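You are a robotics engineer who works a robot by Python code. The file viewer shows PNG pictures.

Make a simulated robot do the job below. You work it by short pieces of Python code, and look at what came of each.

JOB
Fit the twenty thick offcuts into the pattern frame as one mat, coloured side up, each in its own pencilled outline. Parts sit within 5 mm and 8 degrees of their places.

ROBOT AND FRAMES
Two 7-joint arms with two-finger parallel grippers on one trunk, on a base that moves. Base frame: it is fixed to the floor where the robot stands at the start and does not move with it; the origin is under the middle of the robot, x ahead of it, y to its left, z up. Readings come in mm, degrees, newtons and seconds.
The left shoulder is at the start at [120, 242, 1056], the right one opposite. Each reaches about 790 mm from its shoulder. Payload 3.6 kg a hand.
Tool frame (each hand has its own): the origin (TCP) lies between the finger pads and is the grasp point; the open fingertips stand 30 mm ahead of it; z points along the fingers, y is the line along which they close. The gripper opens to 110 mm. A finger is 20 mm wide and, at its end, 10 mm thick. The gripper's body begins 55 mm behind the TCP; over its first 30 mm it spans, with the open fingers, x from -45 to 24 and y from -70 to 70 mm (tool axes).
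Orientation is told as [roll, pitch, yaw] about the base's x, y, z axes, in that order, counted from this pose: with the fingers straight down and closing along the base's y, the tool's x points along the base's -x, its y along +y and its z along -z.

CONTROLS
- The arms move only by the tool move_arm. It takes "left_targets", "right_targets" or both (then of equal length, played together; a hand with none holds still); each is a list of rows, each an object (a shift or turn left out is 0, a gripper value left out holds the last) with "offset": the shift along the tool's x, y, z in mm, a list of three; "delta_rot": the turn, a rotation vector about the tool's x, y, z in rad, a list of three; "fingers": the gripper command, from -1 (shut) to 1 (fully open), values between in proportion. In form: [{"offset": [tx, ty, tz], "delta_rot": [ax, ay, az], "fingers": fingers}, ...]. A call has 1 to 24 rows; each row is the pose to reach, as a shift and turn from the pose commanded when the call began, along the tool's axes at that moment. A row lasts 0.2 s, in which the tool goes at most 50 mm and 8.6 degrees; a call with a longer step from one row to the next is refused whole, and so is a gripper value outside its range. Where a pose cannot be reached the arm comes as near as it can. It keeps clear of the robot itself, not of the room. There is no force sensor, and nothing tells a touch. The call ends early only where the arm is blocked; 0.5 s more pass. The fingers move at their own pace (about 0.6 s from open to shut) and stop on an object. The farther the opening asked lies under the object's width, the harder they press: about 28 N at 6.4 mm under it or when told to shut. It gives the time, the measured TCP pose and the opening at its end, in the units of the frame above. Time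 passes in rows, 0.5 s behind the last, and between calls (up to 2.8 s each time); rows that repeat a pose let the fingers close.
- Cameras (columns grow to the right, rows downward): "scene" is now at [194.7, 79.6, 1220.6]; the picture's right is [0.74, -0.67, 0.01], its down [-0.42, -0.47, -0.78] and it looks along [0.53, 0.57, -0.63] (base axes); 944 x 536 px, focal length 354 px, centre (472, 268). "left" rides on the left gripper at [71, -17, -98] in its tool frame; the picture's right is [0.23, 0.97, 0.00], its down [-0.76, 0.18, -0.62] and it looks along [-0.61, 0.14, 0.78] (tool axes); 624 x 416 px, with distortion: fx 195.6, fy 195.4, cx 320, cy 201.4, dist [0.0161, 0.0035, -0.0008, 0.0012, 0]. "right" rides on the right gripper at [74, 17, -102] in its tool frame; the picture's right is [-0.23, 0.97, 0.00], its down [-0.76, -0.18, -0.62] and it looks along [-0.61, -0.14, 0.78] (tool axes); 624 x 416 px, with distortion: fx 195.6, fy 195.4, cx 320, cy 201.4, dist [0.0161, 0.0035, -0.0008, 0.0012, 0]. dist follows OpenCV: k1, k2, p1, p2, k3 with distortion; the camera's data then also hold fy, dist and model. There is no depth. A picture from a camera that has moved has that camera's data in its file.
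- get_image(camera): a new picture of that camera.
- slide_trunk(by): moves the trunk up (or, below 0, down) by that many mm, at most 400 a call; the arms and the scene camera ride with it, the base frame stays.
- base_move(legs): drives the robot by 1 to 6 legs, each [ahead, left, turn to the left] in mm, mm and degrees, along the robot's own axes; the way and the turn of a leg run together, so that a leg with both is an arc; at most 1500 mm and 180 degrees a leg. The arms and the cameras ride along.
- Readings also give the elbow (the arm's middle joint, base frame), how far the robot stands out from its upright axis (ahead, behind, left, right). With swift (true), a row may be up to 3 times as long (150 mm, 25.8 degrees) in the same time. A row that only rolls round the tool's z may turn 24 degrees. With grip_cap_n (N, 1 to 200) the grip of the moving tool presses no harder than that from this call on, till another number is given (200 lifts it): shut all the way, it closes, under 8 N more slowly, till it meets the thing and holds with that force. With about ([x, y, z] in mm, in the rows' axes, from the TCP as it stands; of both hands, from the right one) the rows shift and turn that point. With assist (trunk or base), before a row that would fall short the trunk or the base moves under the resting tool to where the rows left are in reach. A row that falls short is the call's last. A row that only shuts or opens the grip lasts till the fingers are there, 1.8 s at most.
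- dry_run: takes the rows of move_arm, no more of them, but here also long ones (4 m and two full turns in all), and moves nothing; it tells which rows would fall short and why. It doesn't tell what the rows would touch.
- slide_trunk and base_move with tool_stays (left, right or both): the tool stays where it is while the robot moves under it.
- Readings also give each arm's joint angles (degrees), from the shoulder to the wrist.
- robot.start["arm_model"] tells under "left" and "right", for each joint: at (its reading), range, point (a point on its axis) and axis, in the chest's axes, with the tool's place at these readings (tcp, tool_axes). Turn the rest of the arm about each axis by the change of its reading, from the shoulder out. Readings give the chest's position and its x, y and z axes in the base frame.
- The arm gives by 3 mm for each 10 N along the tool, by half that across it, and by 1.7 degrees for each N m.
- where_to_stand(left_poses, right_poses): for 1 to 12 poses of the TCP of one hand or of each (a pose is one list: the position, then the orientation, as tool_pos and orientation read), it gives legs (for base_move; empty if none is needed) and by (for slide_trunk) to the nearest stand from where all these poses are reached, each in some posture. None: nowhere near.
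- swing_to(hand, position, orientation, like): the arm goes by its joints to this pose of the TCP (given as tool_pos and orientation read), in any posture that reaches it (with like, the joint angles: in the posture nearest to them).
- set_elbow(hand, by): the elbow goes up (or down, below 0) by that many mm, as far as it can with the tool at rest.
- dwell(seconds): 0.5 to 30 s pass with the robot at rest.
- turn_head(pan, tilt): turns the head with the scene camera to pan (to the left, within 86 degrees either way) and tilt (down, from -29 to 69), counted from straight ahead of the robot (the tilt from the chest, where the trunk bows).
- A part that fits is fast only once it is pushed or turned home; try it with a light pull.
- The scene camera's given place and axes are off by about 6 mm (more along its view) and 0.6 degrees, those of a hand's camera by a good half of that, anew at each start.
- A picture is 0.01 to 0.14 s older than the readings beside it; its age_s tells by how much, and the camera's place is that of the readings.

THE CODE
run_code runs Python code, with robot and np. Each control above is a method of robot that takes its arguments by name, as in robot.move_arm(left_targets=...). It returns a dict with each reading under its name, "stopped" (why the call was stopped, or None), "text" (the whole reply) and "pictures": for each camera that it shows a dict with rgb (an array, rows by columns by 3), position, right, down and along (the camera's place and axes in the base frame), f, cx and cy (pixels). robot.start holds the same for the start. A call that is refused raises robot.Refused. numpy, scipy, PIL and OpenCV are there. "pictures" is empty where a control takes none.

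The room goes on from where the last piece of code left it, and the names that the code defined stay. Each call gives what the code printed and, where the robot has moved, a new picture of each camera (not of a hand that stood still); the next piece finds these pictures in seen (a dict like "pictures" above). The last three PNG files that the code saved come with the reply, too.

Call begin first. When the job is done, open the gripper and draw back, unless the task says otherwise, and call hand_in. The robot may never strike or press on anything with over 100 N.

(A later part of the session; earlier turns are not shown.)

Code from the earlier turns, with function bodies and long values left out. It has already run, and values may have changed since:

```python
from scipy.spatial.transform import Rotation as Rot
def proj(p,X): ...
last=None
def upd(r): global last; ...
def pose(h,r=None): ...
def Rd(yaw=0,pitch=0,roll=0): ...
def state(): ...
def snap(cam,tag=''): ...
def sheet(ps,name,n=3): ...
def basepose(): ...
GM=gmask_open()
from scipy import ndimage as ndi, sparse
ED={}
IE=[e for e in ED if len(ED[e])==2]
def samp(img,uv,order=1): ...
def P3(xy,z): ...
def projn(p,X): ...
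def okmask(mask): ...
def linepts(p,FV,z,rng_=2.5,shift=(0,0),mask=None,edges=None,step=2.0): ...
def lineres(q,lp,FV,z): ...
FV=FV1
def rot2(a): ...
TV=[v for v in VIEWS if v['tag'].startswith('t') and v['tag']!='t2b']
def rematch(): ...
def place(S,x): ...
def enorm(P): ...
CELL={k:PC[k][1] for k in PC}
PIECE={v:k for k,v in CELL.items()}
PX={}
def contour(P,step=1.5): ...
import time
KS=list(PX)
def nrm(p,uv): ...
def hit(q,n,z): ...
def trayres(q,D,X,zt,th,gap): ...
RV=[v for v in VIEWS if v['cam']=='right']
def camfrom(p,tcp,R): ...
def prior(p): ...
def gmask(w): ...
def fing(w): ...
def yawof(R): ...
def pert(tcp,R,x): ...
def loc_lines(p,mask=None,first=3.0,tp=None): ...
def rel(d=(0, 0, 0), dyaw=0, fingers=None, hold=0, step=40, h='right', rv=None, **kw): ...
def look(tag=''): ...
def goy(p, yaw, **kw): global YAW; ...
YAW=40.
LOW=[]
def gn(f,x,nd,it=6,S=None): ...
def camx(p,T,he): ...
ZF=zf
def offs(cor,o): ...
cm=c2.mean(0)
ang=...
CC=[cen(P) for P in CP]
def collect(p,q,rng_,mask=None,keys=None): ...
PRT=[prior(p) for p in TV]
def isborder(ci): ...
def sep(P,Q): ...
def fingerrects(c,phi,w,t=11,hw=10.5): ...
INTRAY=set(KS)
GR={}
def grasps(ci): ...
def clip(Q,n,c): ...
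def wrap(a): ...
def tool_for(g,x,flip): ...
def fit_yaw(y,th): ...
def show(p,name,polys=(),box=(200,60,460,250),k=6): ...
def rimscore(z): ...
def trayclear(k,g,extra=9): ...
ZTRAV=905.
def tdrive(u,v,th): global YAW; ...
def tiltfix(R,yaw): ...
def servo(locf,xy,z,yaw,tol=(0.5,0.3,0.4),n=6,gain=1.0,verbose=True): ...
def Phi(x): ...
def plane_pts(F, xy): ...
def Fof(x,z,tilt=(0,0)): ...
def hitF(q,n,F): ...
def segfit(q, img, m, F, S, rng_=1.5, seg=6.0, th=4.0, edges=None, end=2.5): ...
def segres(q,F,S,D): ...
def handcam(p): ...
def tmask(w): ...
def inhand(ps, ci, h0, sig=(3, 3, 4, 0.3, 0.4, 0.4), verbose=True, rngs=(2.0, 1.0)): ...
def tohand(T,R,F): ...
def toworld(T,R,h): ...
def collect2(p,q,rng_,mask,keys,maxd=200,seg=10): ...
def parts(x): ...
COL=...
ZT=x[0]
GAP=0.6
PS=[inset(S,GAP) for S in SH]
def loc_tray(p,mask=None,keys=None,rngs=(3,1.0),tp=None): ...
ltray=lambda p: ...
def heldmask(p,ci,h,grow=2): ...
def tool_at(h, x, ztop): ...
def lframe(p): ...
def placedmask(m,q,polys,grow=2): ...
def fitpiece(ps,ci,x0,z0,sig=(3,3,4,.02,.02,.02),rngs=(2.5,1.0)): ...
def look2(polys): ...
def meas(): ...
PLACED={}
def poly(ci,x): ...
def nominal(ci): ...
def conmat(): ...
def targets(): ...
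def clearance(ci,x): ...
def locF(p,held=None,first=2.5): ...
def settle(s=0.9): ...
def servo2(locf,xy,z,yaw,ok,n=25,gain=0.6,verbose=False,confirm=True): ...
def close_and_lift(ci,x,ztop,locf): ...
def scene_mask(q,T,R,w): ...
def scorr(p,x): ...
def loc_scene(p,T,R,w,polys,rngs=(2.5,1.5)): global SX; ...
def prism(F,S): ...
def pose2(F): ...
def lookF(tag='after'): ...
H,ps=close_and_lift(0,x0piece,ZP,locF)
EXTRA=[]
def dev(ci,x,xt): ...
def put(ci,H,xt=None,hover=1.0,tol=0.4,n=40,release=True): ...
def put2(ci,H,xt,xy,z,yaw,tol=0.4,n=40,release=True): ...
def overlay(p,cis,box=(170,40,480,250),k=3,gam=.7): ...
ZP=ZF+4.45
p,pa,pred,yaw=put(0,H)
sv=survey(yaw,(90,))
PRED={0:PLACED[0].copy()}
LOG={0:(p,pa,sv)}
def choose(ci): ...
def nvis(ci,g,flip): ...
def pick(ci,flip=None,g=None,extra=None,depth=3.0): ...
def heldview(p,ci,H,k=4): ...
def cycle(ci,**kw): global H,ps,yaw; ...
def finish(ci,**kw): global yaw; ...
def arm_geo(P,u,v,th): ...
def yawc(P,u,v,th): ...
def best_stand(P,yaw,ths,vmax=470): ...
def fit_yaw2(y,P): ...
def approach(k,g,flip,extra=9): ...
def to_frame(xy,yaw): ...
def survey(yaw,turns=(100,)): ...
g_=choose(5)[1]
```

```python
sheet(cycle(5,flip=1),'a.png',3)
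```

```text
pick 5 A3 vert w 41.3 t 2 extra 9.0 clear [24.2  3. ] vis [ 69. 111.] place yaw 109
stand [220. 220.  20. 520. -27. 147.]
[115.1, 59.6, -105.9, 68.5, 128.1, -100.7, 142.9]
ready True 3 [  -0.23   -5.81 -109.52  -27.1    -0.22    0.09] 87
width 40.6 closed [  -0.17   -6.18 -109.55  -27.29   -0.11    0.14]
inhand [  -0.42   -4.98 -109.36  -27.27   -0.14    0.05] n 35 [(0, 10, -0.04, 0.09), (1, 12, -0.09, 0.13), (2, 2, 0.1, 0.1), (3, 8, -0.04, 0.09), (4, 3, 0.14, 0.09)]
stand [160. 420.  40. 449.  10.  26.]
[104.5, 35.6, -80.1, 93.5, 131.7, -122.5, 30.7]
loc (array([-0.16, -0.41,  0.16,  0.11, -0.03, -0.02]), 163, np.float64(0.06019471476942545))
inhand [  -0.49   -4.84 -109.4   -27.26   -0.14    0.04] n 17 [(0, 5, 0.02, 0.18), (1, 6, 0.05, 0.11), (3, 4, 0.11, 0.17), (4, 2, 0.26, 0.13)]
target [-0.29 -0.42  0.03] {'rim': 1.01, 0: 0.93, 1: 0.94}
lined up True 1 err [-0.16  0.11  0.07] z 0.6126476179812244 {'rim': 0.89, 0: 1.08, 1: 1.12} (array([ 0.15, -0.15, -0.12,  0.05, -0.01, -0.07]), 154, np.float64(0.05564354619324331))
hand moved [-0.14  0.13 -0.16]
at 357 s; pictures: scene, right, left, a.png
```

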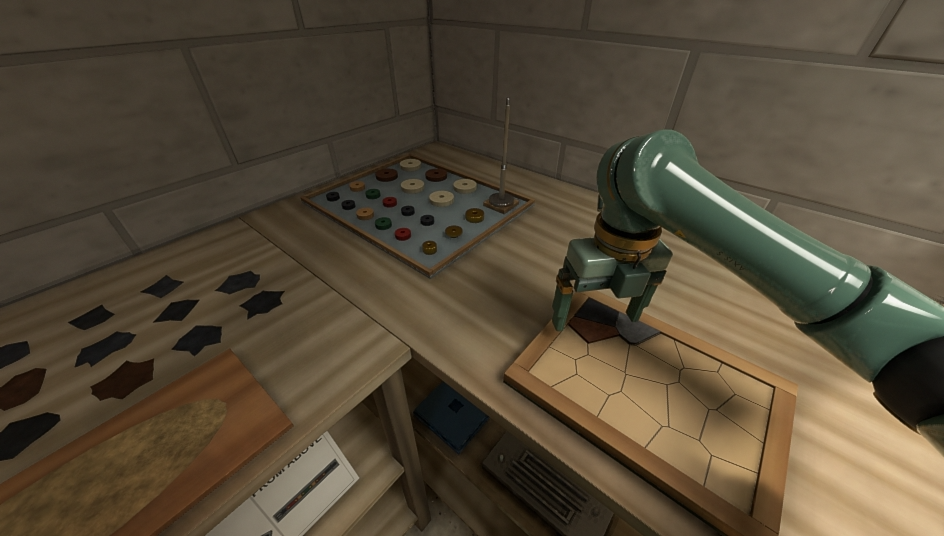

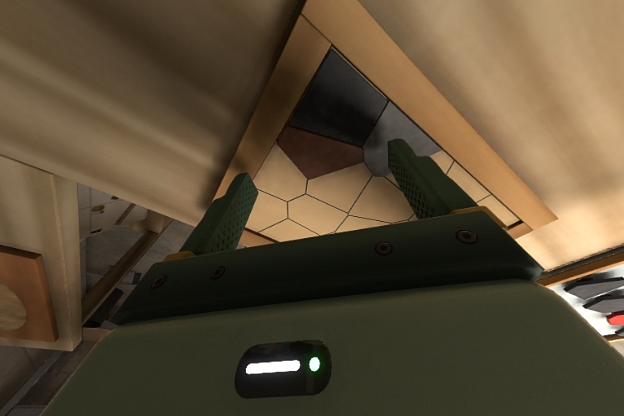

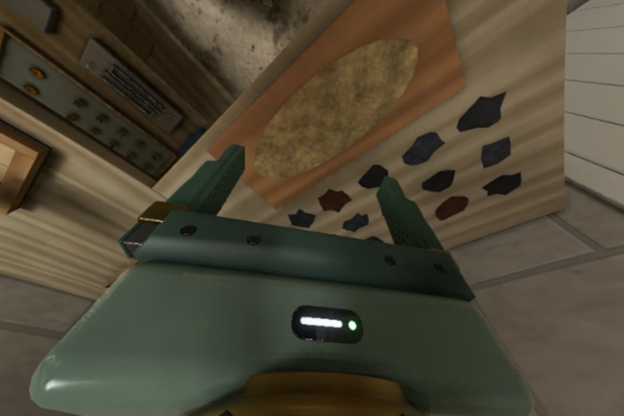

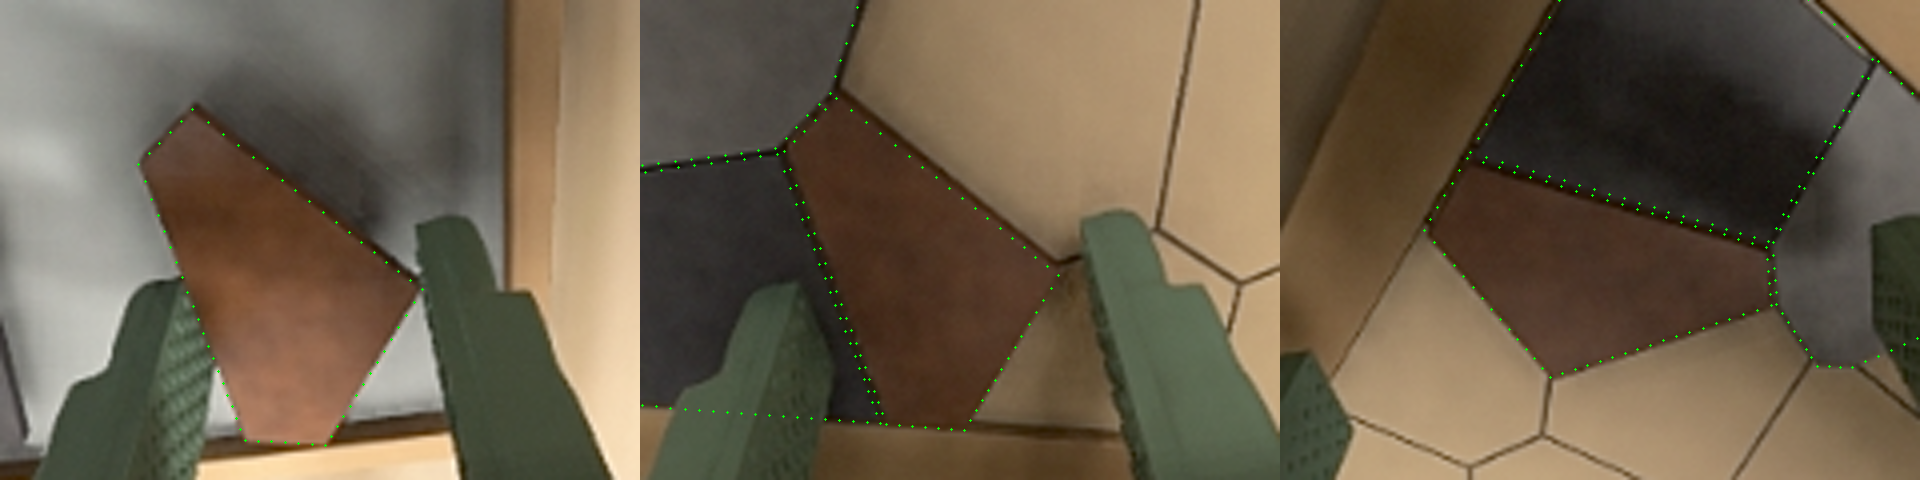

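```python
ims=cycle(2); sheet(ims,'a.png',3); ims+=cycle(6); sheet(ims,'a.png',3)
```

```text
pick 2 E2 vert w 54.6 t 1 extra 9.0 clear [ 3.1 14.6] vis [ 65. 161.] place yaw 31
stand [100. 100.   0. 429.  27.  92.]
[115.5, 22.5, -102.3, 103.6, 125.0, -95.7, 84.0]
ready True 1 [ -0.07  -8.05 -31.28 -27.1   -0.12   0.09] 36
width 54.2 closed [ -0.07  -8.05 -31.28 -27.1   -0.12   0.09]
inhand [ -0.21  -7.4  -30.87 -27.12  -0.17   0.04] n 40 [(0, 18, 0.01, 0.09), (2, 4, -0.03, 0.08), (3, 4, 0.14, 0.12), (4, 14, -0.01, 0.08)]
stand [220. 300.  40. 464.  15. 107.]
[123.5, 29.2, -107.5, 92.2, 134.3, -97.1, 98.9]
loc (array([-0.08,  0.01, -0.04, -0.03,  0.02,  0.01]), 251, np.float64(0.04621599715016316))
inhand [ -0.24  -7.39 -30.75 -27.12  -0.17   0.03] n 20 [(0, 9, 0.01, 0.13), (2, 2, -0.02, 0.09), (3, 2, 0.11, 0.09), (4, 7, -0.01, 0.17)]
target [-0.36  0.4   0.02] {'rim': 0.95, 1: 0.94}
[[-1.24 -2.31 -6.86 -0.08  0.17  0.05]
 [-0.3   0.26 -2.32 -0.07  0.15  0.05]
 [-0.47  1.29 -0.75 -0.08  0.17  0.04]
 [-0.29  1.37  0.13 -0.08  0.17  0.05]]
lined up True 3 err [ 0.05  0.02 -0.05] z -0.14669430188939714 {'rim': 0.9, 1: 0.92} (array([-0.25, -0.03, -0.03, -0.06, -0.06,  0.04]), 244, np.float64(0.04517062649453021))
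hand moved [-0.43 -0.25  0.45]
pick 6 C0 vert w 55.6 t 1 extra 9.0 clear [11.6 29.9] vis [92. 71.] place yaw 96
stand [160. 180.  20. 464.   7.  11.]
[105.7, 37.4, -90.6, 90.4, 124.1, -108.4, 9.2]
ready True 4 [  0.46   4.92 -95.92 -26.99  -0.08   0.  ] 103
width 54.7 closed [  0.71   5.66 -95.93 -27.27  -0.23   0.03]
inhand [  0.5    5.88 -95.41 -27.33  -0.23   0.18] n 36 [(0, 4, -0.31, 0.48), (1, 2, -0.03, 0.09), (2, 14, -0.02, 0.09), (3, 2, 0.36, 0.08), (4, 14, -0.08, 0.09)]
stand [160. 380.  40. 449.  11.  41.]
[115.8, 35.0, -95.9, 93.8, 132.5, -108.2, 37.3]
loc (array([-0.19, -0.04, -0.15,  0.02, -0.04, -0.05]), 138, np.float64(0.06717235748117448))
inhand [  0.43   6.36 -95.66 -27.32  -0.23   0.18] n 16 [(1, 1, 0.05, 0.09), (2, 7, -0.0, 0.1), (3, 1, 0.83, 0.14), (4, 7, 0.16, 0.35)]
target [-0.19 -0.2   0.03] {1: 1.13, 5: 0.96}
lined up True 3 err [ 0.02 -0.02 -0.11] z -0.479550591983525 {1: 1.12, 5: 0.93} (array([ 0.61, -0.72,  0.89,  0.04, -0.01, -0.05]), 128, np.float64(0.06361016959677858))
hand moved [ 0.28  0.37 -0.47]
at 442 s; pictures: scene, right, left, a.png
```

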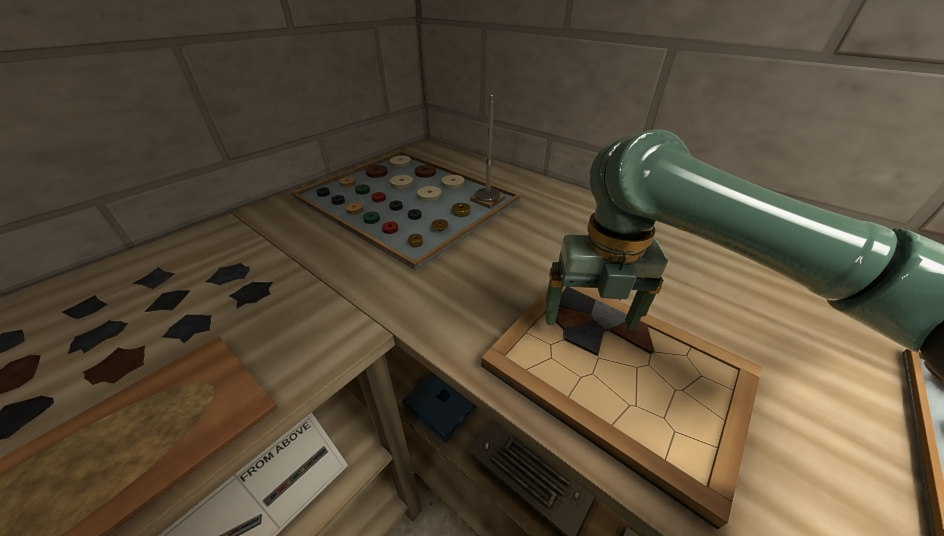

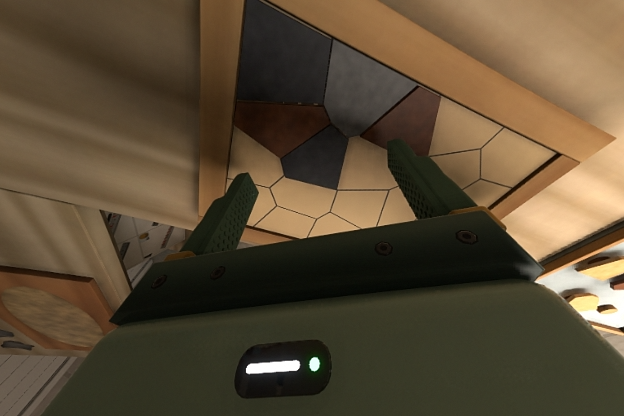

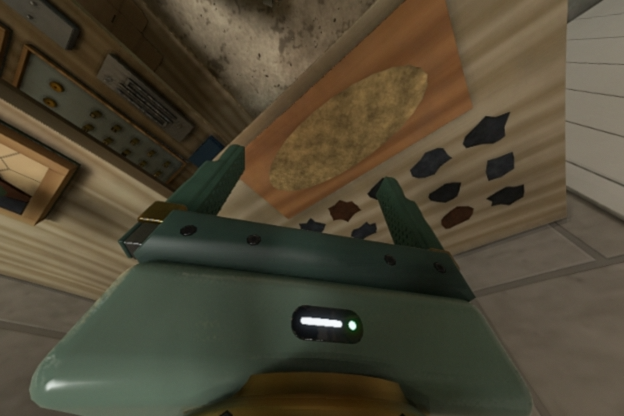

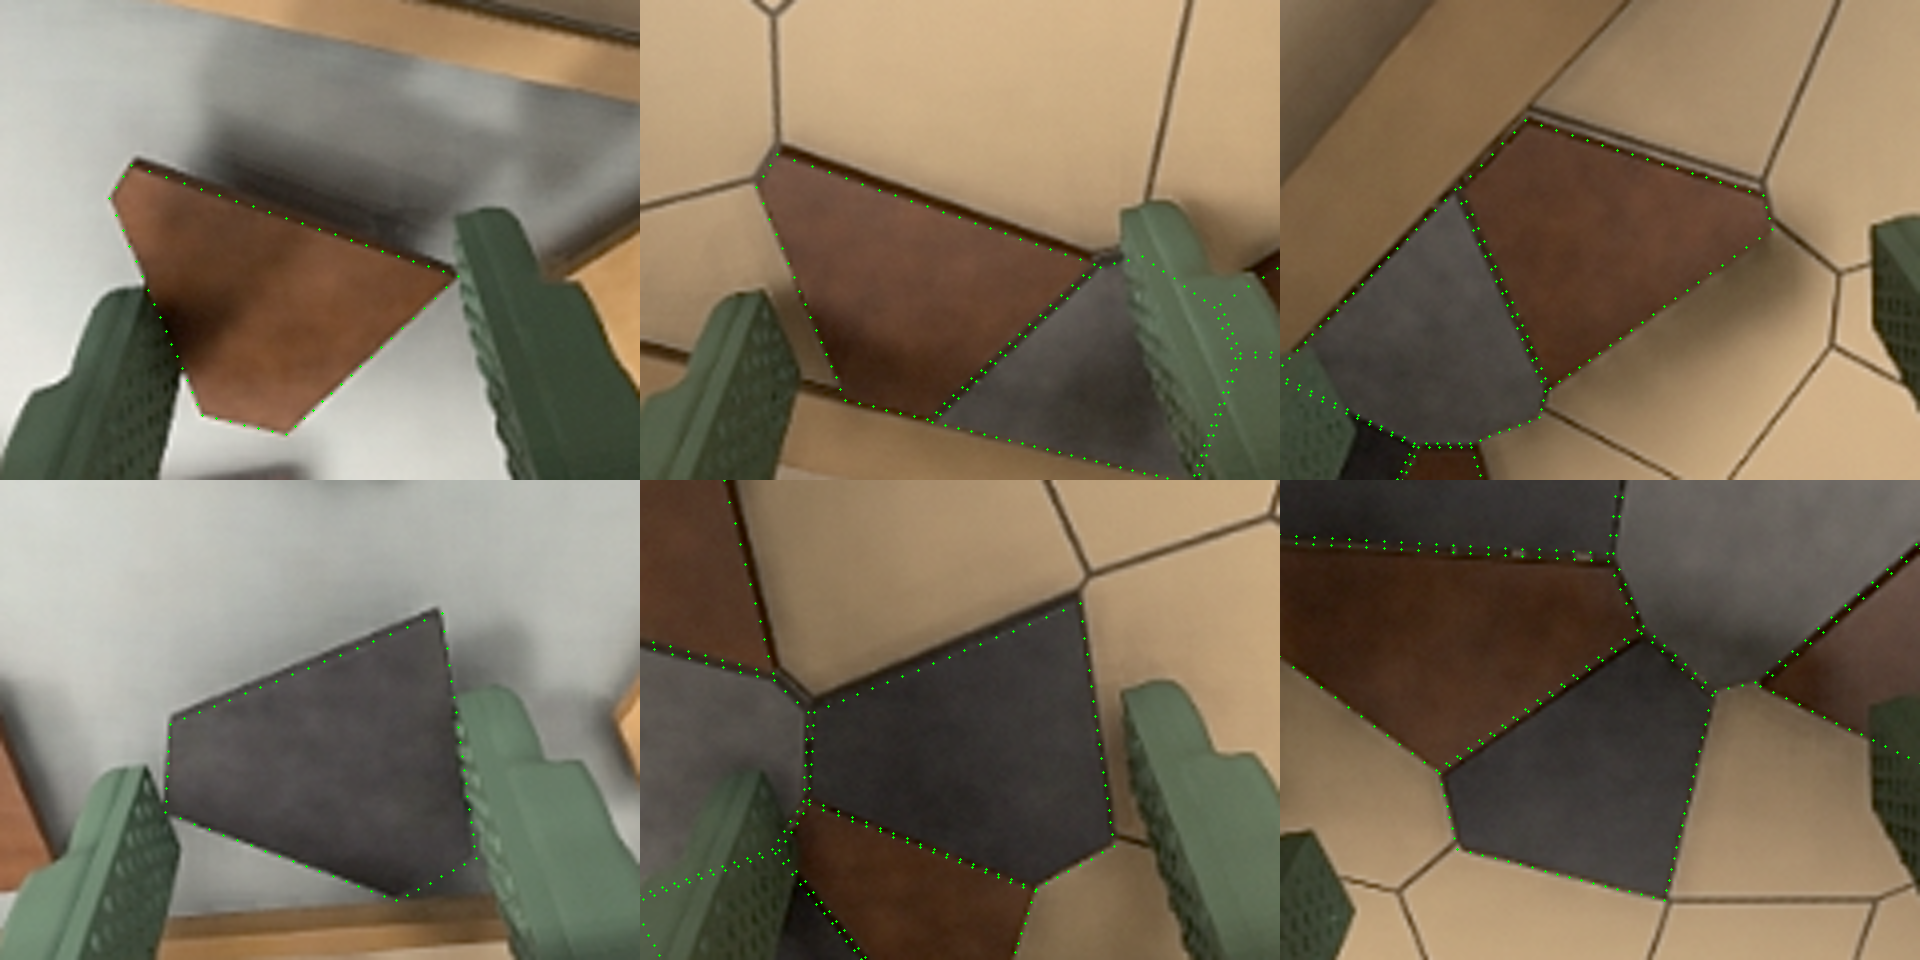

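```python
ZR=ZF+4.2; RO=np.zeros(4)
TE=[]
for (a,b),cs in ED.items():
    A,B=FV[a],FV[b]; L=np.linalg.norm(B-A); e=(B-A)/L; nn=np.array([e[1],-e[0]]); nn=nn*np.sign(nn@(A-CC[cs[0]]))
    side=-1
    if len(cs)==1: side=int(np.argmax(np.array([[1,0],[0,-1],[-1,0],[0,1]])@nn))
    TE.append((A,e,L,nn,cs[0],cs[1] if len(cs)>1 else 20+side))
def XA(pl=None):
    X=np.zeros((24,3))
    for c in range(20): X[c]=(PLACED if pl is None else pl).get(c,nominal(c))
    return X
def edist(Y,c,nn,h,X,ro):
    x=X[c]; a=np.radians(x[:,2]); Y=Y-x[:,:2]
    return (np.cos(a)*Y[:,0]+np.sin(a)*Y[:,1])*nn[:,0]+(-np.sin(a)*Y[:,0]+np.cos(a)*Y[:,1])*nn[:,1]-h+np.r_[np.zeros(20),ro][c]
def jointpts(q,mask,rng_=1.2,seg=8.,pl=None,maxd=190):
    pl=PLACED if pl is None else pl; X=XA(pl); img=q['rgb'].astype(np.float32); m=okmask(mask); out=[]; cp=q['position']; Hh=cp[2]-ZP
    for A,e,L,nn,c1,c2 in TE:
        up=lambda c:c>=20 or c in pl
        if L<11 or not(up(c1) or up(c2)): continue
        if (cp[:2]-A)@nn>0: c1,c2,nn=c2,c1,-nn      # c1 on the camera's side
        t=(A-cp[:2])@nn/Hh
        def desc(c,n_): return (n_,n_@A) if c>=20 else (n_,n_@(A-CC[c])-GAP)
        (n1,h1),(n2,h2)=desc(c1,nn),desc(c2,-nn); z1,z2=[ZR if c>=20 else ZP for c in (c1,c2)]
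        if not up(c2) and t<0.38: continue
        if not up(c1) and t<0.15: continue
        tb=np.linspace(3.5,L-3.5,max(1,int(round((L-7)/seg)))+1)
        for t0,t1 in zip(tb[:-1],tb[1:]):
            M_=A+(t0+t1)/2*e
            if np.linalg.norm(M_-cp[:2])>maxd or (np.r_[M_,ZP]-cp)@q['along']<40: continue
            a3=proj(q,P3(np.array([M_,M_+e,M_+nn]),ZP))
            if not(0<a3[0,0]<m.shape[1]-1 and 0<a3[0,1]<m.shape[0]-1) or not m[int(a3[0,1]),int(a3[0,0])]: continue
            tg=a3[1]-a3[0]; dn=a3[2]-a3[0]; sc_=abs(tg[0]*dn[1]-tg[1]*dn[0])/np.linalg.norm(tg)
            if sc_<0.7: continue
            a=-edist(M_[None],np.array([c1]),n1[None],h1,X,RO)[0]+(z1-ZP)*t; b=edist(M_[None],np.array([c2]),n2[None],h2,X,RO)[0]+(z2-ZP)*t
            s0=np.arange(-rng_,rng_+.01,.04)[:,None]; pad=1.6/sc_; fl=(ZP-ZF)*t
            if up(c1) and up(c2):
                if b-a<0.6: a,b=(a+b)/2-.3,(a+b)/2+.3
                lo,hi=a-rng_-pad,b+rng_+pad; kind=0
            elif up(c1): lo,hi=a-rng_-pad,a+rng_+pad; kind=1
            else: lo,hi=-.5-fl-pad,b+rng_+pad; kind=2
            ss=np.arange(lo,hi,.15); ts=np.linspace(t0,t1,7)
            uv=projn(q,P3(A+ts[:,None,None]*e+ss[None,:,None]*nn,ZP))
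            if not (samp(m,uv,0)>0).all(): continue
            I=samp(img,uv).mean(0); ph=lambda x:Phi((ss[None]-x)*sc_)
            if kind==0: U,W=ph(a+s0),ph(b+s0); G=np.stack([1-U,U-W,W],-1); lam=np.array([[.1,-1,.25]])*1.0
            elif kind==1: U=ph(a+s0); G=np.stack([1-U,U],-1); lam=np.zeros((1,2))
            else:
                W=ph(b+s0); U=ph(np.minimum(-.5-fl,b+s0-fl)); U2=ph(np.minimum(.5-fl,b+s0-fl)); U3=ph(b+s0-fl)
                G=np.stack([1-U+.6*(U2-U3),U-U2,U3-W,W],-1); lam=np.array([[.3,-1,0,0],[0,0,-1,.45]])*np.array([[1.],[.6]])
            Hm=np.einsum('sij,sik->sjk',G,G)+lam.T@lam; c=np.linalg.solve(Hm,np.einsum('sij,ic->sjc',G,I))
            cost=((G@c-I)**2).sum((1,2))+((lam@c)**2).sum((1,2)); j=cost.argmin()
            if j<3 or j>len(s0)-4: continue
            curv=(cost[j-3]+cost[j+3]-2*cost[j])/(0.12**2)/2; sig=np.sqrt((cost[j]/len(ss)+3*1.5**2)*4/max(curv,1e-6)); dl=s0[j,0]; c=c[j]
            if kind==0: Ca,Cb=((c[0]-c[1])**2).sum(),((c[2]-c[1])**2).sum(); al=Ca/(Ca+Cb+1e-6)
            else: al=1. if kind==1 else 0.
            if sig>0.5: continue
            r2=nrm(q,proj(q,P3(np.array([M_+(a+dl)*nn,M_+(b+dl)*nn]),ZP)))
            out.append((c1,*n1,h1,*r2[0],c2,*n2,h2,*r2[1],al,np.hypot(sig,(.12,.08,.18)[kind]),kind,t))
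    return np.array(out).reshape(-1,18)
def jres(q,D,X,zp=None,zr=None,ro=None):
    zp=ZP if zp is None else zp; zr=ZR if zr is None else zr; ro=RO if ro is None else ro; r=[]
    for o in (0,7):
        c=D[:,o].astype(int); r.append(edist(hit(q,D[:,o+4:o+7],np.where(c>=20,zr,zp)),c,D[:,o+1:o+3],D[:,o+3],X,ro))
    return D[:,14]*r[0]-(1-D[:,14])*r[1]
ORDER=[0,1,5,2,6]
MV=[]
for n_,c in enumerate(ORDER):
    for p in [LOG[c][1]]+LOG[c][2]: p['cells']=ORDER[:n_+1]; MV.append(p)
for p in LOW: p['cells']=[]
def mapBA(views,free,glob=False,rngs=(1.2,1.0),sp=(.25,.25,.25),verbose=True,z6=False):
    global ZP,ZR,RO
    n=len(views); nf=len(free); PRs=[prior(p) for p in views]
    d=np.array([np.r_[p['T'][0]-pr[0],Rot.from_matrix(p['T'][1]@pr[1].T).as_rotvec(degrees=True)] for p,pr in zip(views,PRs)])
    X0=np.array([PRED[c] for c in free]).reshape(-1,3); g0=np.r_[ZP,ZR,RO]
    for rg in rngs:
        for i,p in enumerate(views): p['J']=jointpts(camfrom(p,*pert(*PRs[i],d[i])),gmask(p['w']),rg,pl={c:PLACED[c] for c in p['cells']})
        def un(x):
            X=XA(); X[free]=x[6:6+3*nf].reshape(-1,3); return x[:6],X,x[6+3*nf:].reshape(n,6)
        def parts(x):
            g,X,d=un(x); r=[]
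            for i,p in enumerate(views):
                q=camfrom(p,*pert(*PRs[i],d[i])); r.append(np.r_[jres(q,p['J'],X,g[0],g[1],g[2:])/p['J'][:,15]/1.5,lineres(q,p['lp'],FV,ZF)/0.3 if len(p['lp']) else []])
            return r+[(d/[1,1,.6,.1,.1,.15]).ravel(),((X[free]-X0)/sp).ravel(),(g-g0)/(1 if glob else .001)]
        x=np.r_[ZP,ZR,RO,XA()[free].ravel(),d.ravel()]; r=parts(x); nd=sum(map(len,r[:n]))
        S=sparse.lil_matrix((sum(map(len,r)),len(x))); o=0
        for i in range(n): S[o:o+len(r[i]),:6+3*nf]=1; S[o:o+len(r[i]),6+3*nf+6*i:12+3*nf+6*i]=1; o+=len(r[i])
        S[o+np.arange(6*n),6+3*nf+np.arange(6*n)]=1; S[o+6*n:,:6+3*nf]=1
        x=gn(lambda x:np.concatenate(parts(x)),x,nd,4,S.tocsr()); g,X,d=un(x)
        if glob: ZP,ZR,RO=g[0],g[1],g[2:].copy()
        for c in free: PLACED[c]=X[c].copy()
    for i,p in enumerate(views): p['T']=pert(*PRs[i],d[i])
    if verbose:
        for c in free: print(c,'off nominal',PLACED[c]-nominal(c),'off predicted',PLACED[c]-PRED[c],clearance(c,PLACED[c]))
    D=np.concatenate([p['J'] for p in views]); r=np.concatenate([jres(camfrom(p,*p['T']),p['J'],XA()) for p in views])
    if verbose: print('ZP,ZR',ZP-ZF,ZR-ZF,RO,[(k_,int((D[:,16]==k_).sum()),np.median(r[D[:,16]==k_]).round(2),(1.48*np.median(np.abs(r[D[:,16]==k_]))).round(2)) for k_ in (0,1,2) if (D[:,16]==k_).any()])
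t0=time.time(); mapBA(MV+LOW,ORDER,glob=True); print(time.time()-t0)
```

```text
0 off nominal [-0.68 -0.34  0.28] off predicted [-0.11 -0.19  0.09] {'rim': 0.82, 1: 0.85, 5: 1.36}
1 off nominal [-0.01  0.09 -0.05] off predicted [ 0.11 -0.02  0.09] {'rim': 0.58, 0: 0.85, 5: 1.02, 2: 1.09, 6: 0.8}
5 off nominal [-0.75 -0.94  0.1 ] off predicted [-0.23 -0.7   0.  ] {'rim': 1.52, 0: 1.36, 1: 1.02, 6: 0.48}
2 off nominal [-0.76  0.52 -0.06] off predicted [-0.24  0.22 -0.04] {'rim': 1.34, 1: 1.09}
6 off nominal [ 0.12 -0.75 -0.13] off predicted [ 0.15 -0.71 -0.05] {1: 0.8, 5: 0.48}
ZP,ZR 4.868127409028602 3.910751947386302 [0.21 0.13 0.23 0.08] [(0, 193, np.float64(0.01), np.float64(0.13)), (1, 36, np.float64(-0.01), np.float64(0.03)), (2, 439, np.float64(0.0), np.float64(0.16))]
9.850937128067017
at 442 s; pictures: none, as the robot has not moved
```

```python
state(); print(YAW)
SV2=[]
for P,y in (([680,620],200),([680,580],160),([700,640],120),([730,650],80),([700,610],70),([730,620],30),([750,610],0),([720,600],-20)):
    goy(P+[ZP+30+14],y); settle(); p=lookF('sv2'); p['cells']=list(ORDER); SV2.append(p); print(p['info'])
for c in ORDER: PLACED[c]=PRED[c].copy()
ZP=ZF+4.45; RO=np.zeros(4)
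mapBA(MV+LOW+SV2,ORDER,glob=True,rngs=(1.2,1.0,1.0),sp=(1,1,1))
sheet([overlay(p,ORDER,box=(170,0,490,200),k=3) for p in SV2[:2]+SV2[4:6]],'a.png',2)
```

```text
left [ 167.31  891.93 1022.7 ] [-0.2  0.  39.5] 109.8 [41.5, 131.9, -13.1, 131.5, 157.8, -93.3, 50.5] elbow [-104.08  789.53 1254.8 ]
right [700.21 616.41 875.4 ] [  -0.1    0.2 -144.4] 99.9 [96.4, 34.1, -74.4, 94.5, 126.2, -125.0, -73.4] elbow [ 711.69  328.65 1015.6 ]
base [156.05 382.21] 39.6 chest [ 236.74  449.21 1060.6 ] trunk [-175.0, 588.0] t 442.1
215.44590915758133
(array([-1.46, -0.21,  0.14,  0.04, -0.  ,  0.05]), 243, np.float64(0.11111086898157103))
(array([ 1.39,  1.12, -0.5 ,  0.11, -0.02,  0.09]), 278, np.float64(0.0782010712639486))
(array([-0.5 ,  0.52, -0.33,  0.05,  0.01,  0.08]), 113, np.float64(0.0620783596668078))
(array([-0.37,  0.9 ,  0.63,  0.  ,  0.01, -0.03]), 62, np.float64(0.042853646532899935))
(array([ 0.76,  0.29,  0.01,  0.01, -0.  , -0.02]), 179, np.float64(0.05293899796571589))
(array([-0.36, -0.24,  0.2 , -0.07,  0.08, -0.  ]), 185, np.float64(0.04073475545638575))
(array([-0.54, -0.  ,  0.1 ,  0.08,  0.02,  0.04]), 207, np.float64(0.06818460867821535))
(array([ 0.02, -0.13, -0.02, -0.03,  0.02,  0.04]), 252, np.float64(0.0632578984707292))
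0 off nominal [-0.69 -0.37  0.35] off predicted [-0.11 -0.23  0.16] {'rim': 0.83, 1: 0.83, 5: 1.58}
1 off nominal [-0.07  0.06  0.11] off predicted [ 0.06 -0.05  0.25] {'rim': 0.61, 0: 0.83, 5: 0.87, 2: 0.96, 6: 0.84}
5 off nominal [-0.86 -1.23  0.27] off predicted [-0.33 -0.99  0.16] {'rim': 1.8, 0: 1.58, 1: 0.87, 6: 0.2}
2 off nominal [-0.69  0.51 -0.09] off predicted [-0.17  0.21 -0.07] {'rim': 1.27, 1: 0.96}
6 off nominal [ 0.04 -0.74 -0.06] off predicted [ 0.07 -0.71  0.02] {1: 0.84, 5: 0.2}
ZP,ZR 4.80690214588526 3.893417183103338 [0.21 0.14 0.25 0.1 ] [(0, 467, np.float64(0.0), np.float64(0.12)), (1, 86, np.float64(-0.01), np.float64(0.07)), (2, 605, np.float64(0.02), np.float64(0.16))]
at 460 s; pictures: scene, right, a.png
```

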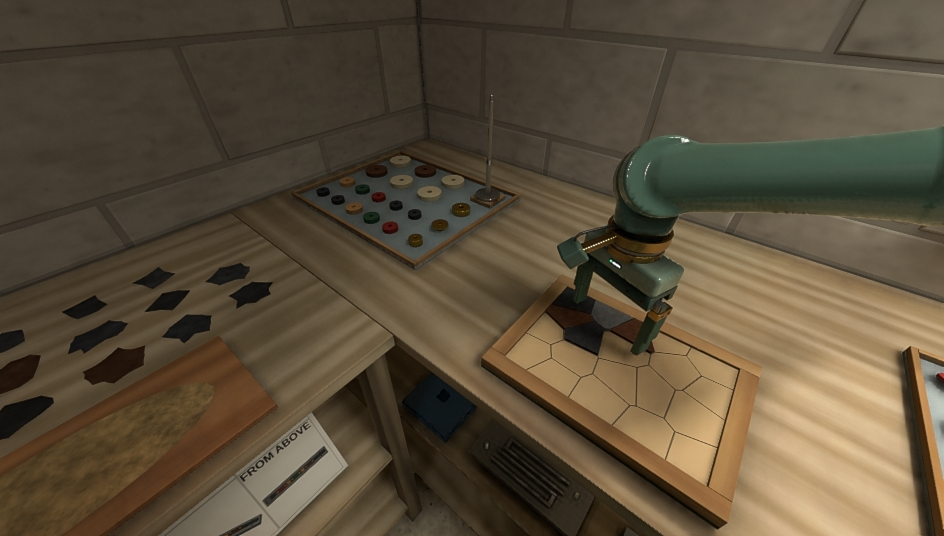

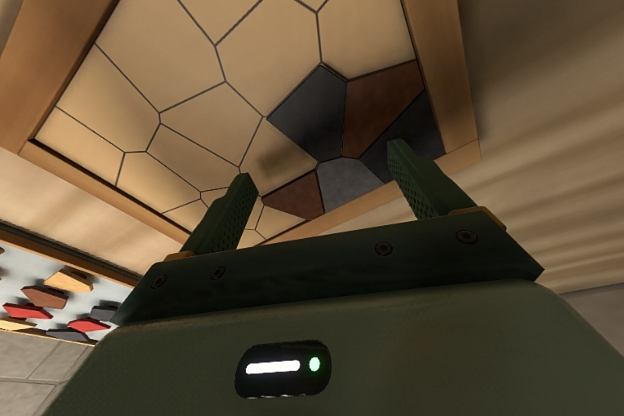

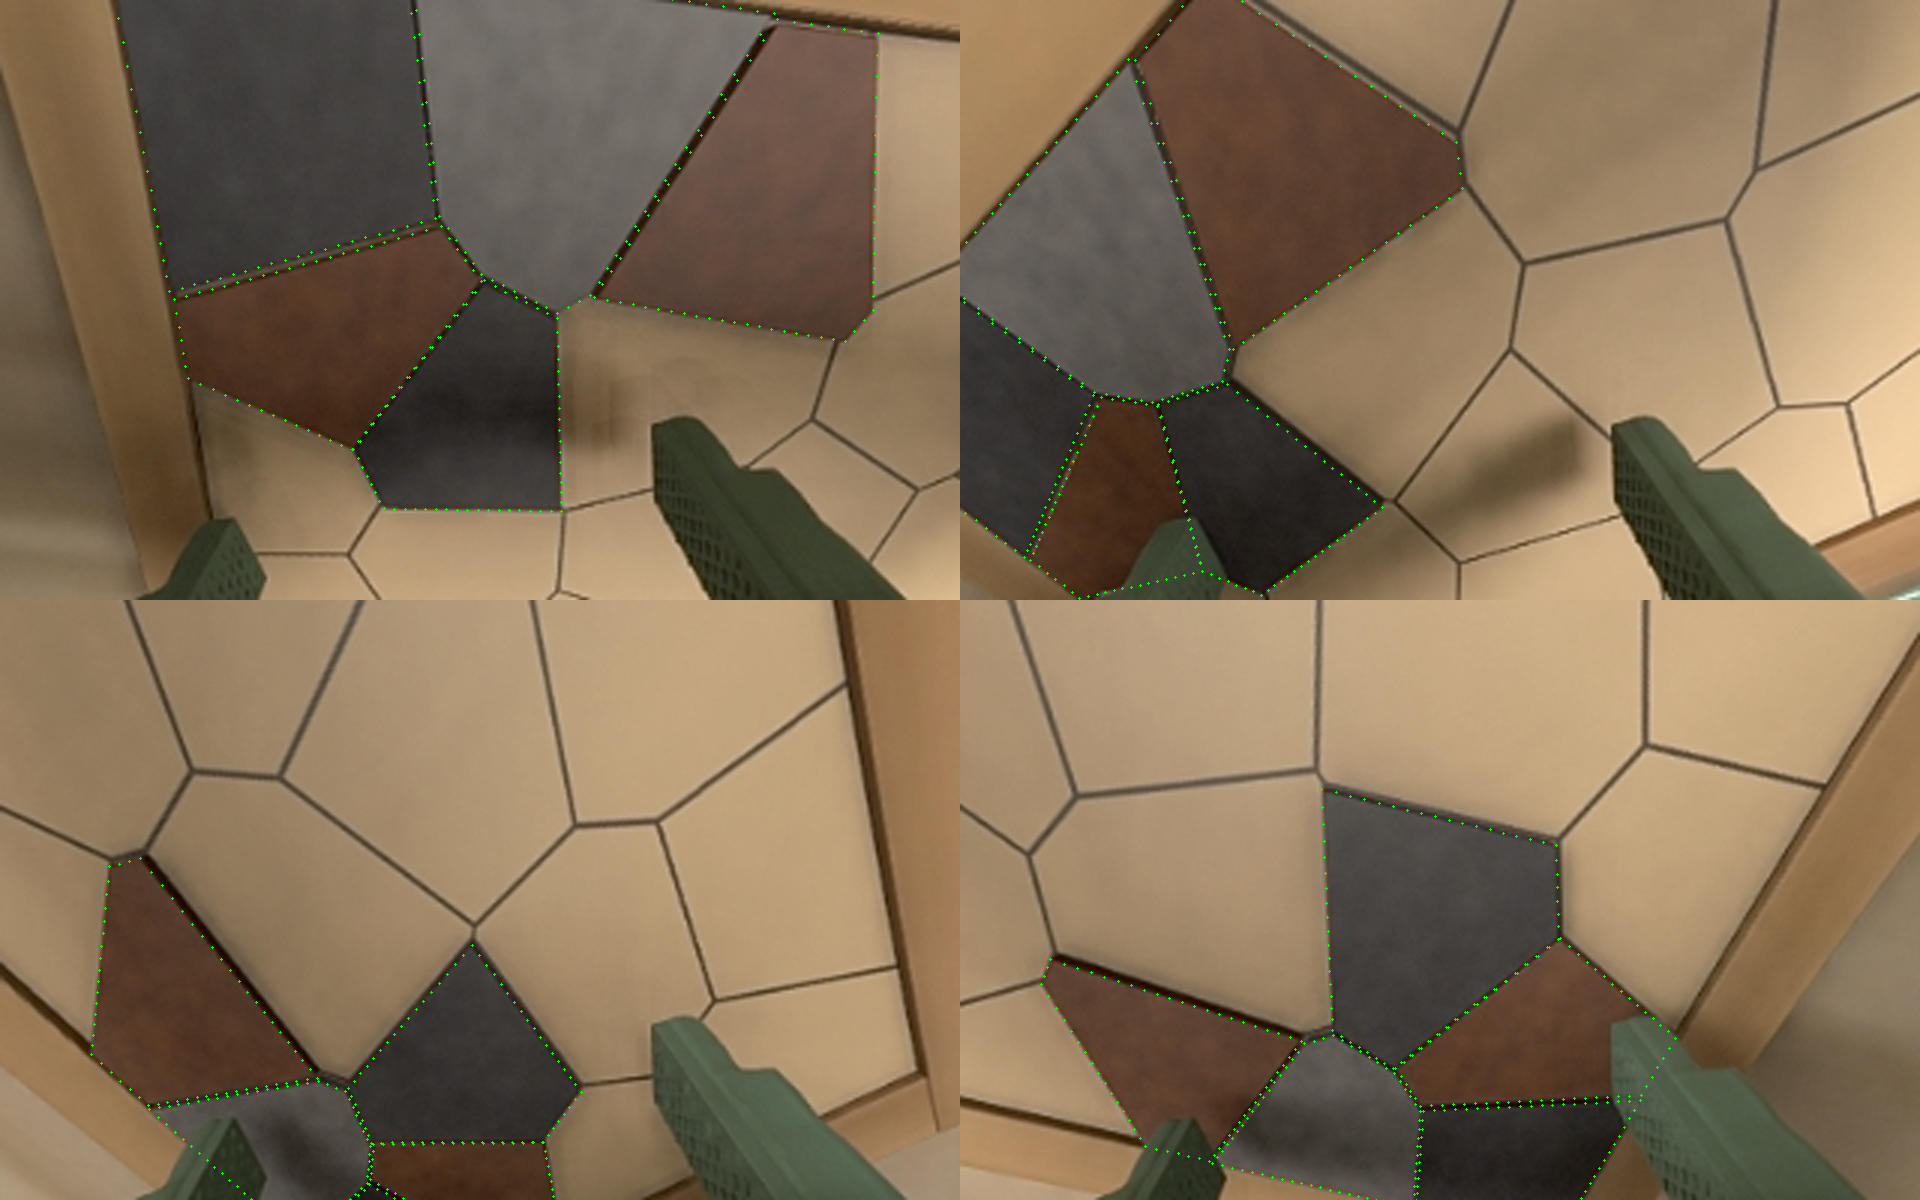

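```python
def locF(p,held=None,first=2.5,pl=None,tp=None):
    pl=PLACED if pl is None else pl
    tcp,R=prior(p); x=np.zeros(6); m0=heldmask(p,*held) if held else gmask(p['w']); X=XA(pl)
    if tp is not None: x=np.r_[tp[0]-tcp,0,0,0]
    for rg in (first,1.0):
        q=camfrom(p,*pert(tcp,R,x)); m=placedmask(m0.copy(),q,[poly(c,xx) for c,xx in pl.items()]+EXTRA,3)
        lp=linepts(q,FV,ZF,rg+.4,mask=m); J=jointpts(q,placedmask(m0.copy(),q,EXTRA,3),rg,pl=pl)
        def f(x):
            q=camfrom(p,*pert(tcp,R,x))
            return np.r_[jres(q,J,X)/J[:,15]/1.5 if len(J) else [],lineres(q,lp,FV,ZF)/0.3 if len(lp) else [],x/[1,1,.6,.08,.08,.15]]
        x=gn(f,x,len(J)+len(lp),6)
    p['T']=pert(tcp,R,x); p['lp']=lp; p['J']=J; r=f(x)
    p['info']=(x,len(lp),len(J),round(float(np.median(np.abs(r[:len(J)]))),2) if len(J) else 0,round(float(np.median(np.abs(r[len(J):-6]))),2) if len(lp) else 0); return p['T']
HS={0:None}
for n_,c in enumerate(ORDER):
    p,pa,sv=LOG[c]; T0,R0_=p['T']; ztop=None
    h=tohand(T0,R0_,Fof(PRED[c]-np.r_[(pa['T'][0]-T0)[:2]/2,0],0)); h[3]={0:-26.96,1:-27.41,5:-27.27,2:-27.12,6:-27.33}[c]
    h[:2]=(tohand(T0,R0_,Fof(PRED[c]-np.r_[(pa['T'][0]-T0)[:2]/2,0],T0[2]+h[3])))[:2]
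    t0=time.time(); T,R=locF(p,(c,h),pl={o:PLACED[o] for o in ORDER[:n_]}); x=pose2(toworld(T,R,h))
    print(c,'reloc shift',T-T0,'landed-pred',PLACED[c]-x,'in hand axes',(PLACED[c]-x)[:2]@rot2(yawof(R)),'bottom above ZP',T[2]+h[3]-4.8-ZP,p['info'],round(time.time()-t0,1))
    inhand([p],c,h,sig=(3,3,4,2,2,2)); print('   used',h)
    h5,n,sd=fitpiece([pa],c,PLACED[c],ZP); print('   mapped after release',np.median(jres(camfrom(pa,*pa['T']),pa['J'],XA())))
```

```text
0 reloc shift [ 0.01 -0.01 -0.05] landed-pred [-0.27 -0.09  0.17] in hand axes [-0.27 -0.08] bottom above ZP -0.30719316463773794 (array([-0.55, -0.46,  0.89,  0.  ,  0.03,  0.06]), 377, 5, 0.09, 0.11) 0.5
inhand [  6.44   3.98  -1.11 -26.6   -0.9    0.42] n 20 [(0, 9, -0.02, 0.17), (1, 3, 0.0, 0.09), (2, 7, -0.01, 0.1), (3, 1, 0.93, 0.44)]
   used [  6.5    3.75  -0.82 -26.96  -0.03  -0.2 ]
   mapped after release -0.0025205454120715842
1 reloc shift [ 0.01 -0.02 -0.08] landed-pred [0.07 0.08 0.25] in hand axes [0.04 0.1 ] bottom above ZP 0.45528775781974673 (array([-0.84, -0.07,  0.16,  0.02, -0.04,  0.07]), 376, 16, 0.36, 0.11) 0.5
inhand [ -2.05  -6.32  23.38 -27.08  -0.3   -0.21] n 19 [(0, 1, -0.09, 0.13), (1, 2, 0.02, 0.12), (3, 3, -0.01, 0.12), (4, 9, -0.01, 0.14), (5, 4, 0.03, 0.19)]
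   used [ -2.1   -6.17  23.52 -27.41  -0.01  -0.01]
   mapped after release 0.01598868942844844
5 reloc shift [-0.03  0.03 -0.12] landed-pred [-0.39 -0.94  0.16] in hand axes [-0.75  0.68] bottom above ZP 0.33600140569217274 (array([ 0.12, -0.12, -0.24,  0.01, -0.02, -0.07]), 155, 29, 0.2, 0.14) 0.4
inhand [  -0.23   -5.   -109.22  -27.45    0.43   -0.03] n 19 [(0, 5, 0.05, 0.25), (1, 6, -0.03, 0.25), (2, 1, 0.14, 0.25), (3, 5, -0.02, 0.17), (4, 2, 0.01, 0.14)]
   used [  -0.43   -4.99 -109.36  -27.27   -0.13   -0.3 ]
   mapped after release 0.04276016233848602
Traceback (most recent call last):
  File "code53", line 20, in <module>
    t0=time.time(); T,R=locF(p,(c,h),pl={o:PLACED[o] for o in ORDER[:n_]}); x=pose2(toworld(T,R,h))
                        ~~~~^^^^^^^^^^^^^^^^^^^^^^^^^^^^^^^^^^^^^^^^^^^^^^
  File "code53", line 8, in locF
    lp=linepts(q,FV,ZF,rg+.4,mask=m); J=jointpts(q,placedmask(m0.copy(),q,EXTRA,3),rg,pl=pl)
                                        ~~~~~~~~^^^^^^^^^^^^^^^^^^^^^^^^^^^^^^^^^^^^^^^^^^^^
  File "code51", line 51, in jointpts
    Hm=np.einsum('sij,sik->sjk',G,G)+lam.T@lam; c=np.linalg.solve(Hm,np.einsum('sij,ic->sjc',G,I))
                                                  ~~~~~~~~~~~~~~~^^^^^^^^^^^^^^^^^^^^^^^^^^^^^^^^^
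numpy.linalg.LinAlgError: Singular matrix
at 460 s; pictures: none, as the robot has not moved
```

```python
import inspect
_solve=np.linalg.solve
src_ok=True
class _LA:
    pass
def safe_solve(A,B):
    try: return _solve(A,B)
    except np.linalg.LinAlgError: return _solve(A+1e-4*np.eye(A.shape[-1]),B)
np.linalg.solve=safe_solve
res=[]
for p in TV:
    q=camfrom(p,*p['T']); img=p['rgb'].astype(np.float32); m=okmask(GM)
    for o in KS:
        P=place(PS[CELL[o]],PX[o]); E,N,L=enorm(P)
        if np.linalg.norm(PX[o][:2]-q['position'][:2])>260 or (np.r_[PX[o][:2],ZT]-q['position'])@q['along']<50: continue
        for i in range(len(P)):
            t=(q['position'][:2]-P[i])@N[i]/(q['position'][2]-ZT+4)
            if L[i]<25 or t<0.55: continue
            ts=np.arange(7,L[i]-7,1.); a=proj(q,P3(np.array([P[i]+L[i]/2*E[i],P[i]+(L[i]/2+1)*E[i],P[i]+L[i]/2*E[i]+N[i]]),ZT)); tg=a[1]-a[0]; dn=a[2]-a[0]; sc_=abs(tg[0]*dn[1]-tg[1]*dn[0])/np.linalg.norm(tg)
            if sc_*t*4<2.8: continue
            ss=np.arange(-3,5*t+3,.1); uv=projn(q,P3(P[i]+ts[:,None,None]*E[i]+ss[None,:,None]*N[i],ZT))
            if not (samp(m,uv,0)>0).all(): continue
            I=samp(img,uv).mean(0); best=None
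            for s0 in np.arange(-.8,.81,.05):
                for th in np.arange(3,6.01,.1):
                    U,W=Phi((ss-s0)*sc_),Phi((ss-s0-th*t)*sc_); G=np.c_[1-U,U-W,W,W*(ss-5*t)]; c=np.linalg.lstsq(G,I,rcond=None)[0]; e=((G@c-I)**2).sum()
                    if best is None or e<best[0]: best=(e,s0,th,min(np.linalg.norm(c[0]-c[1]),np.linalg.norm(c[2]-c[1])))
            if best[3]>45: res.append((COL[o],round(t,2),round(best[1],2),round(best[2],1),int(best[3])))
print(sorted(res)); print(np.median([r[3] for r in res]))
```

```text
[('b', np.float64(0.82), np.float64(-0.05), np.float64(4.1), 81), ('r', np.float64(0.95), np.float64(-0.05), np.float64(4.5), 48), ('y', np.float64(0.81), np.float64(0.05), np.float64(4.4), 97), ('y', np.float64(0.86), np.float64(-0.05), np.float64(4.5), 108), ('y', np.float64(1.1), np.float64(0.0), np.float64(4.4), 113)]
4.4
at 460 s; pictures: none, as the robot has not moved
```

```python
TH=4.5; segfit.__defaults__=(1.5,6.,4.5,None,2.5)
for i,p in enumerate(TV): collect2(p,camfrom(p,*p['T']),1.0,GM,KS)
n=len(TV); d=np.array([np.r_[p['T'][0]-pr[0],Rot.from_matrix(p['T'][1]@pr[1].T).as_rotvec(degrees=True)] for p,pr in zip(TV,PRT)])
def parts(x):
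    zt,gap,X,d=x[0],x[1],x[2:62].reshape(-1,3),x[62:].reshape(n,6)
    return [trayres(camfrom(p,*pert(*PRT[i],d[i])),p['D2'],X,zt,0,gap)*p['D2'][:,5]/1.5 for i,p in enumerate(TV)]+[(d/[.4,.4,.4,.08,.08,.08]).ravel()]
x=gn(lambda x:np.concatenate(parts(x)),np.r_[ZT,0,np.array([PX[k] for k in KS]).ravel(),d.ravel()],sum(len(p['D2']) for p in TV),4)
X=x[2:62].reshape(-1,3); print(x[:2],ZT,np.abs(X-np.array([PX[k] for k in KS])).max(0)); ZT=x[0]
for k_,xx in zip(KS,X): PX[k_]=xx
ZP=ZF+4.7
def clearance(ci,x):
    P=poly(ci,x); z=(P-cm)@rot2(ang); o={'rim':min(90.05+RO[0]*.5-z[:,0].max(),125.1-.1+z[:,1].min(),90.05+z[:,0].min(),125.1+RO[3]-z[:,1].max())}
    for c,xx in PLACED.items():
        if c!=ci: o[c]=sep(P,poly(c,xx))
    return {a:round(float(b),2) for a,b in o.items() if b<4}
def put(ci,H,xt=None,hover=0.7,tol=0.4,n=40,release=True):
    if xt is None: tg,mc=targets(); xt=tg[ci]; print('least planned gap',round(mc,2))
    xy,z,yaw=tool_at(H,xt,ZP+TH+hover); z=max(z,ZP+30+hover)
    yaw=to_frame(xy,yaw); goy(np.r_[xy,z+10],yaw); settle(); p=snap('right','hov'); T,R=locF(p,(ci,H),first=3.0); print('loc',p['info'])
    h2=inhand([p],ci,H,sig=(3,3,4,.05,.05,.05))
    if np.abs(h2-H)[:3].max()>1.0: raise RuntimeError('piece moved in hand')
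    return put2(ci,H,xt,xy,z,yaw,tol,n,release)
def put2(ci,H,xt,xy,z,yaw,tol=0.4,n=40,release=True):
    lf=lambda p:locF(p,(ci,H),first=2.2); c0=min(list(clearance(ci,xt).values())+[1.0]); print('target',xt-nominal(ci),clearance(ci,xt))
    servo2(lf,xy,z+2,yaw,lambda e,rv,T,R,i:np.linalg.norm(e)<1.3 or i==3,n=3,confirm=False)
    def ok(e,rv,T,R,i):
        x=pose2(toworld(T,R,H)); t=tol+0.008*i; c=min(list(clearance(ci,x).values())+[9])
        return -0.6<e[2]<0.7 and dev(ci,x,xt)[1]<t+0.1 and c>c0-t+0.1 and np.abs(rv[:2]).max()<0.7
    p,T,R,good,it=servo2(lf,xy,z,yaw,ok,n=n)
    pred=pose2(toworld(T,R,H)); print('lined up',good,it,'err',pred-xt,'z %.2f'%(T[2]-z),clearance(ci,pred),p['info'])
    if not good: raise RuntimeError('not lined up')
    if not release: return p,pred
    w=last['right_gripper_width']; upd(robot.move_arm(right_targets=[dict(fingers=fing(min(110,w+30)))])); settle(0.5)
    PLACED[ci]=pred; pa=lookF(); print('hand moved',pa['T'][0]-T)
    return p,pa,pred,yaw
def survey(yaw,turns=(100,)):
    T,_=pose('right'); rel((0,0,12),fingers=1.); out=[]; c=yawc(T,*basepose())
    for t in turns:
        y=yaw+t if yaw<c else yaw-t
        goy(T+[0,0,12],y); settle(); out.append(lookF('survey'))
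    return out
def near(ci): return [c for c in PLACED if np.linalg.norm(CC[c]-CC[ci])<85]
LAND={}
def remap(ci,views):
    for p in views: p['cells']=list(PLACED)
    free=near(ci)
    for c in free: PRED[c]=PLACED[c].copy()
    sp=np.array([(1.,1.,1.) if c==ci else (.15,.15,.15) for c in free]); old={c:PLACED[c].copy() for c in free}
    mapBA(views,free,sp=sp,rngs=(1.6,1.0),verbose=False)
    for c in free: print(' ',c,'off nominal',PLACED[c]-nominal(c),'change',PLACED[c]-old[c],clearance(c,PLACED[c]) if c==ci else '')
    X=XA(); o=[]
    for p in views:
        r=jres(camfrom(p,*p['T']),p['J'],X); s=(p['J'][:,0]==ci)|(p['J'][:,7]==ci); o.append((int(s.sum()),round(float(np.median(np.abs(r[s]))),2) if s.any() else None))
    print('  fit of the new piece per view',o)
def finish(ci,**kw):
    global yaw
    p,pa,pred,yaw=put(ci,H,**kw); LOG[ci]=(p,pa,[]); ORDER.append(ci)
    sv=survey(yaw,(80,170)); LOG[ci]=(p,pa,sv); remap(ci,[pa]+sv)
    LAND[ci]=np.r_[(PLACED[ci]-pred)[:2]@rot2(yaw),(PLACED[ci]-pred)[2]]; print('landing error in hand axes',LAND[ci],'hand moved',(pa['T'][0]-p['T'][0])[:2]@rot2(yaw))
    return [heldview(ps[2],ci,H),overlay(pa,PLACED,box=(240,95,400,215),k=4),overlay(sv[-1],PLACED,box=(240,85,400,205),k=4)]
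sheet(cycle(10),'a.png',3)
```

```text
[818.38   0.03] 818.3669618498536 [0.11 0.09 0.09]
pick 10 D0 vert w 46.7 t 2 extra 9.0 clear [40.5 35.8] vis [132.  87.] place yaw 0
stand [100. 260.  10. 457.  11.  16.]
[104.5, 35.3, -88.7, 93.7, 123.8, -110.3, 15.2]
ready True 1 [  0.3    3.41  -0.5  -27.17   0.13  -0.06] 81
width 46.3 closed [ -0.26   3.42  -0.49 -27.66   0.02  -0.11]
inhand [  0.     3.91  -0.51 -27.62   0.03  -0.17] n 28 [(0, 10, 0.05, 0.14), (1, 4, -0.05, 0.17), (2, 2, -0.03, 0.15), (3, 10, 0.06, 0.15), (4, 2, -0.01, 0.1)]
least planned gap 0.67
stand [160. 460.  30. 451.  22. 137.]
[127.6, 21.3, -111.5, 93.6, 136.2, -90.6, 122.2]
loc (array([-0.31, -0.67,  0.53, -0.01,  0.06,  0.1 ]), 333, 10, 0.21, 0.13)
inhand [  0.19   3.93  -0.63 -27.61   0.02  -0.18] n 15 [(0, 5, 0.05, 0.14), (1, 2, 0.14, 0.32), (2, 1, -0.04, 0.17), (3, 6, 0.03, 0.11), (4, 1, 0.05, 0.1)]
target [-0.11 -0.26  0.12] {'rim': 0.91, 5: 0.75, 6: 1.65}
lined up True 1 err [-0.37 -0.25 -0.09] z 0.09 {'rim': 1.2, 5: 0.97, 6: 1.62} (array([-0.09,  0.32,  0.09,  0.06,  0.09,  0.01]), 326, 9, 0.16, 0.16)
hand moved [-0.01  0.11 -0.29]
  0 off nominal [-0.74 -0.39  0.36] change [-0.05 -0.02  0.01] 
  5 off nominal [-0.91 -1.27  0.26] change [-0.06 -0.04 -0.  ] 
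  6 off nominal [ 0.05 -0.76 -0.08] change [ 0.01 -0.02 -0.02] 
  10 off nominal [ 0.24 -0.3  -0.09] change [ 0.72  0.21 -0.13] {'rim': 0.97, 5: 0.27, 6: 1.52}
  fit of the new piece per view [(16, 0.04), (14, 0.06), (16, 0.04)]
landing error in hand axes [ 0.72  0.21 -0.13] hand moved [0.01 0.11]
at 502 s; pictures: scene, right, left, a.png
```

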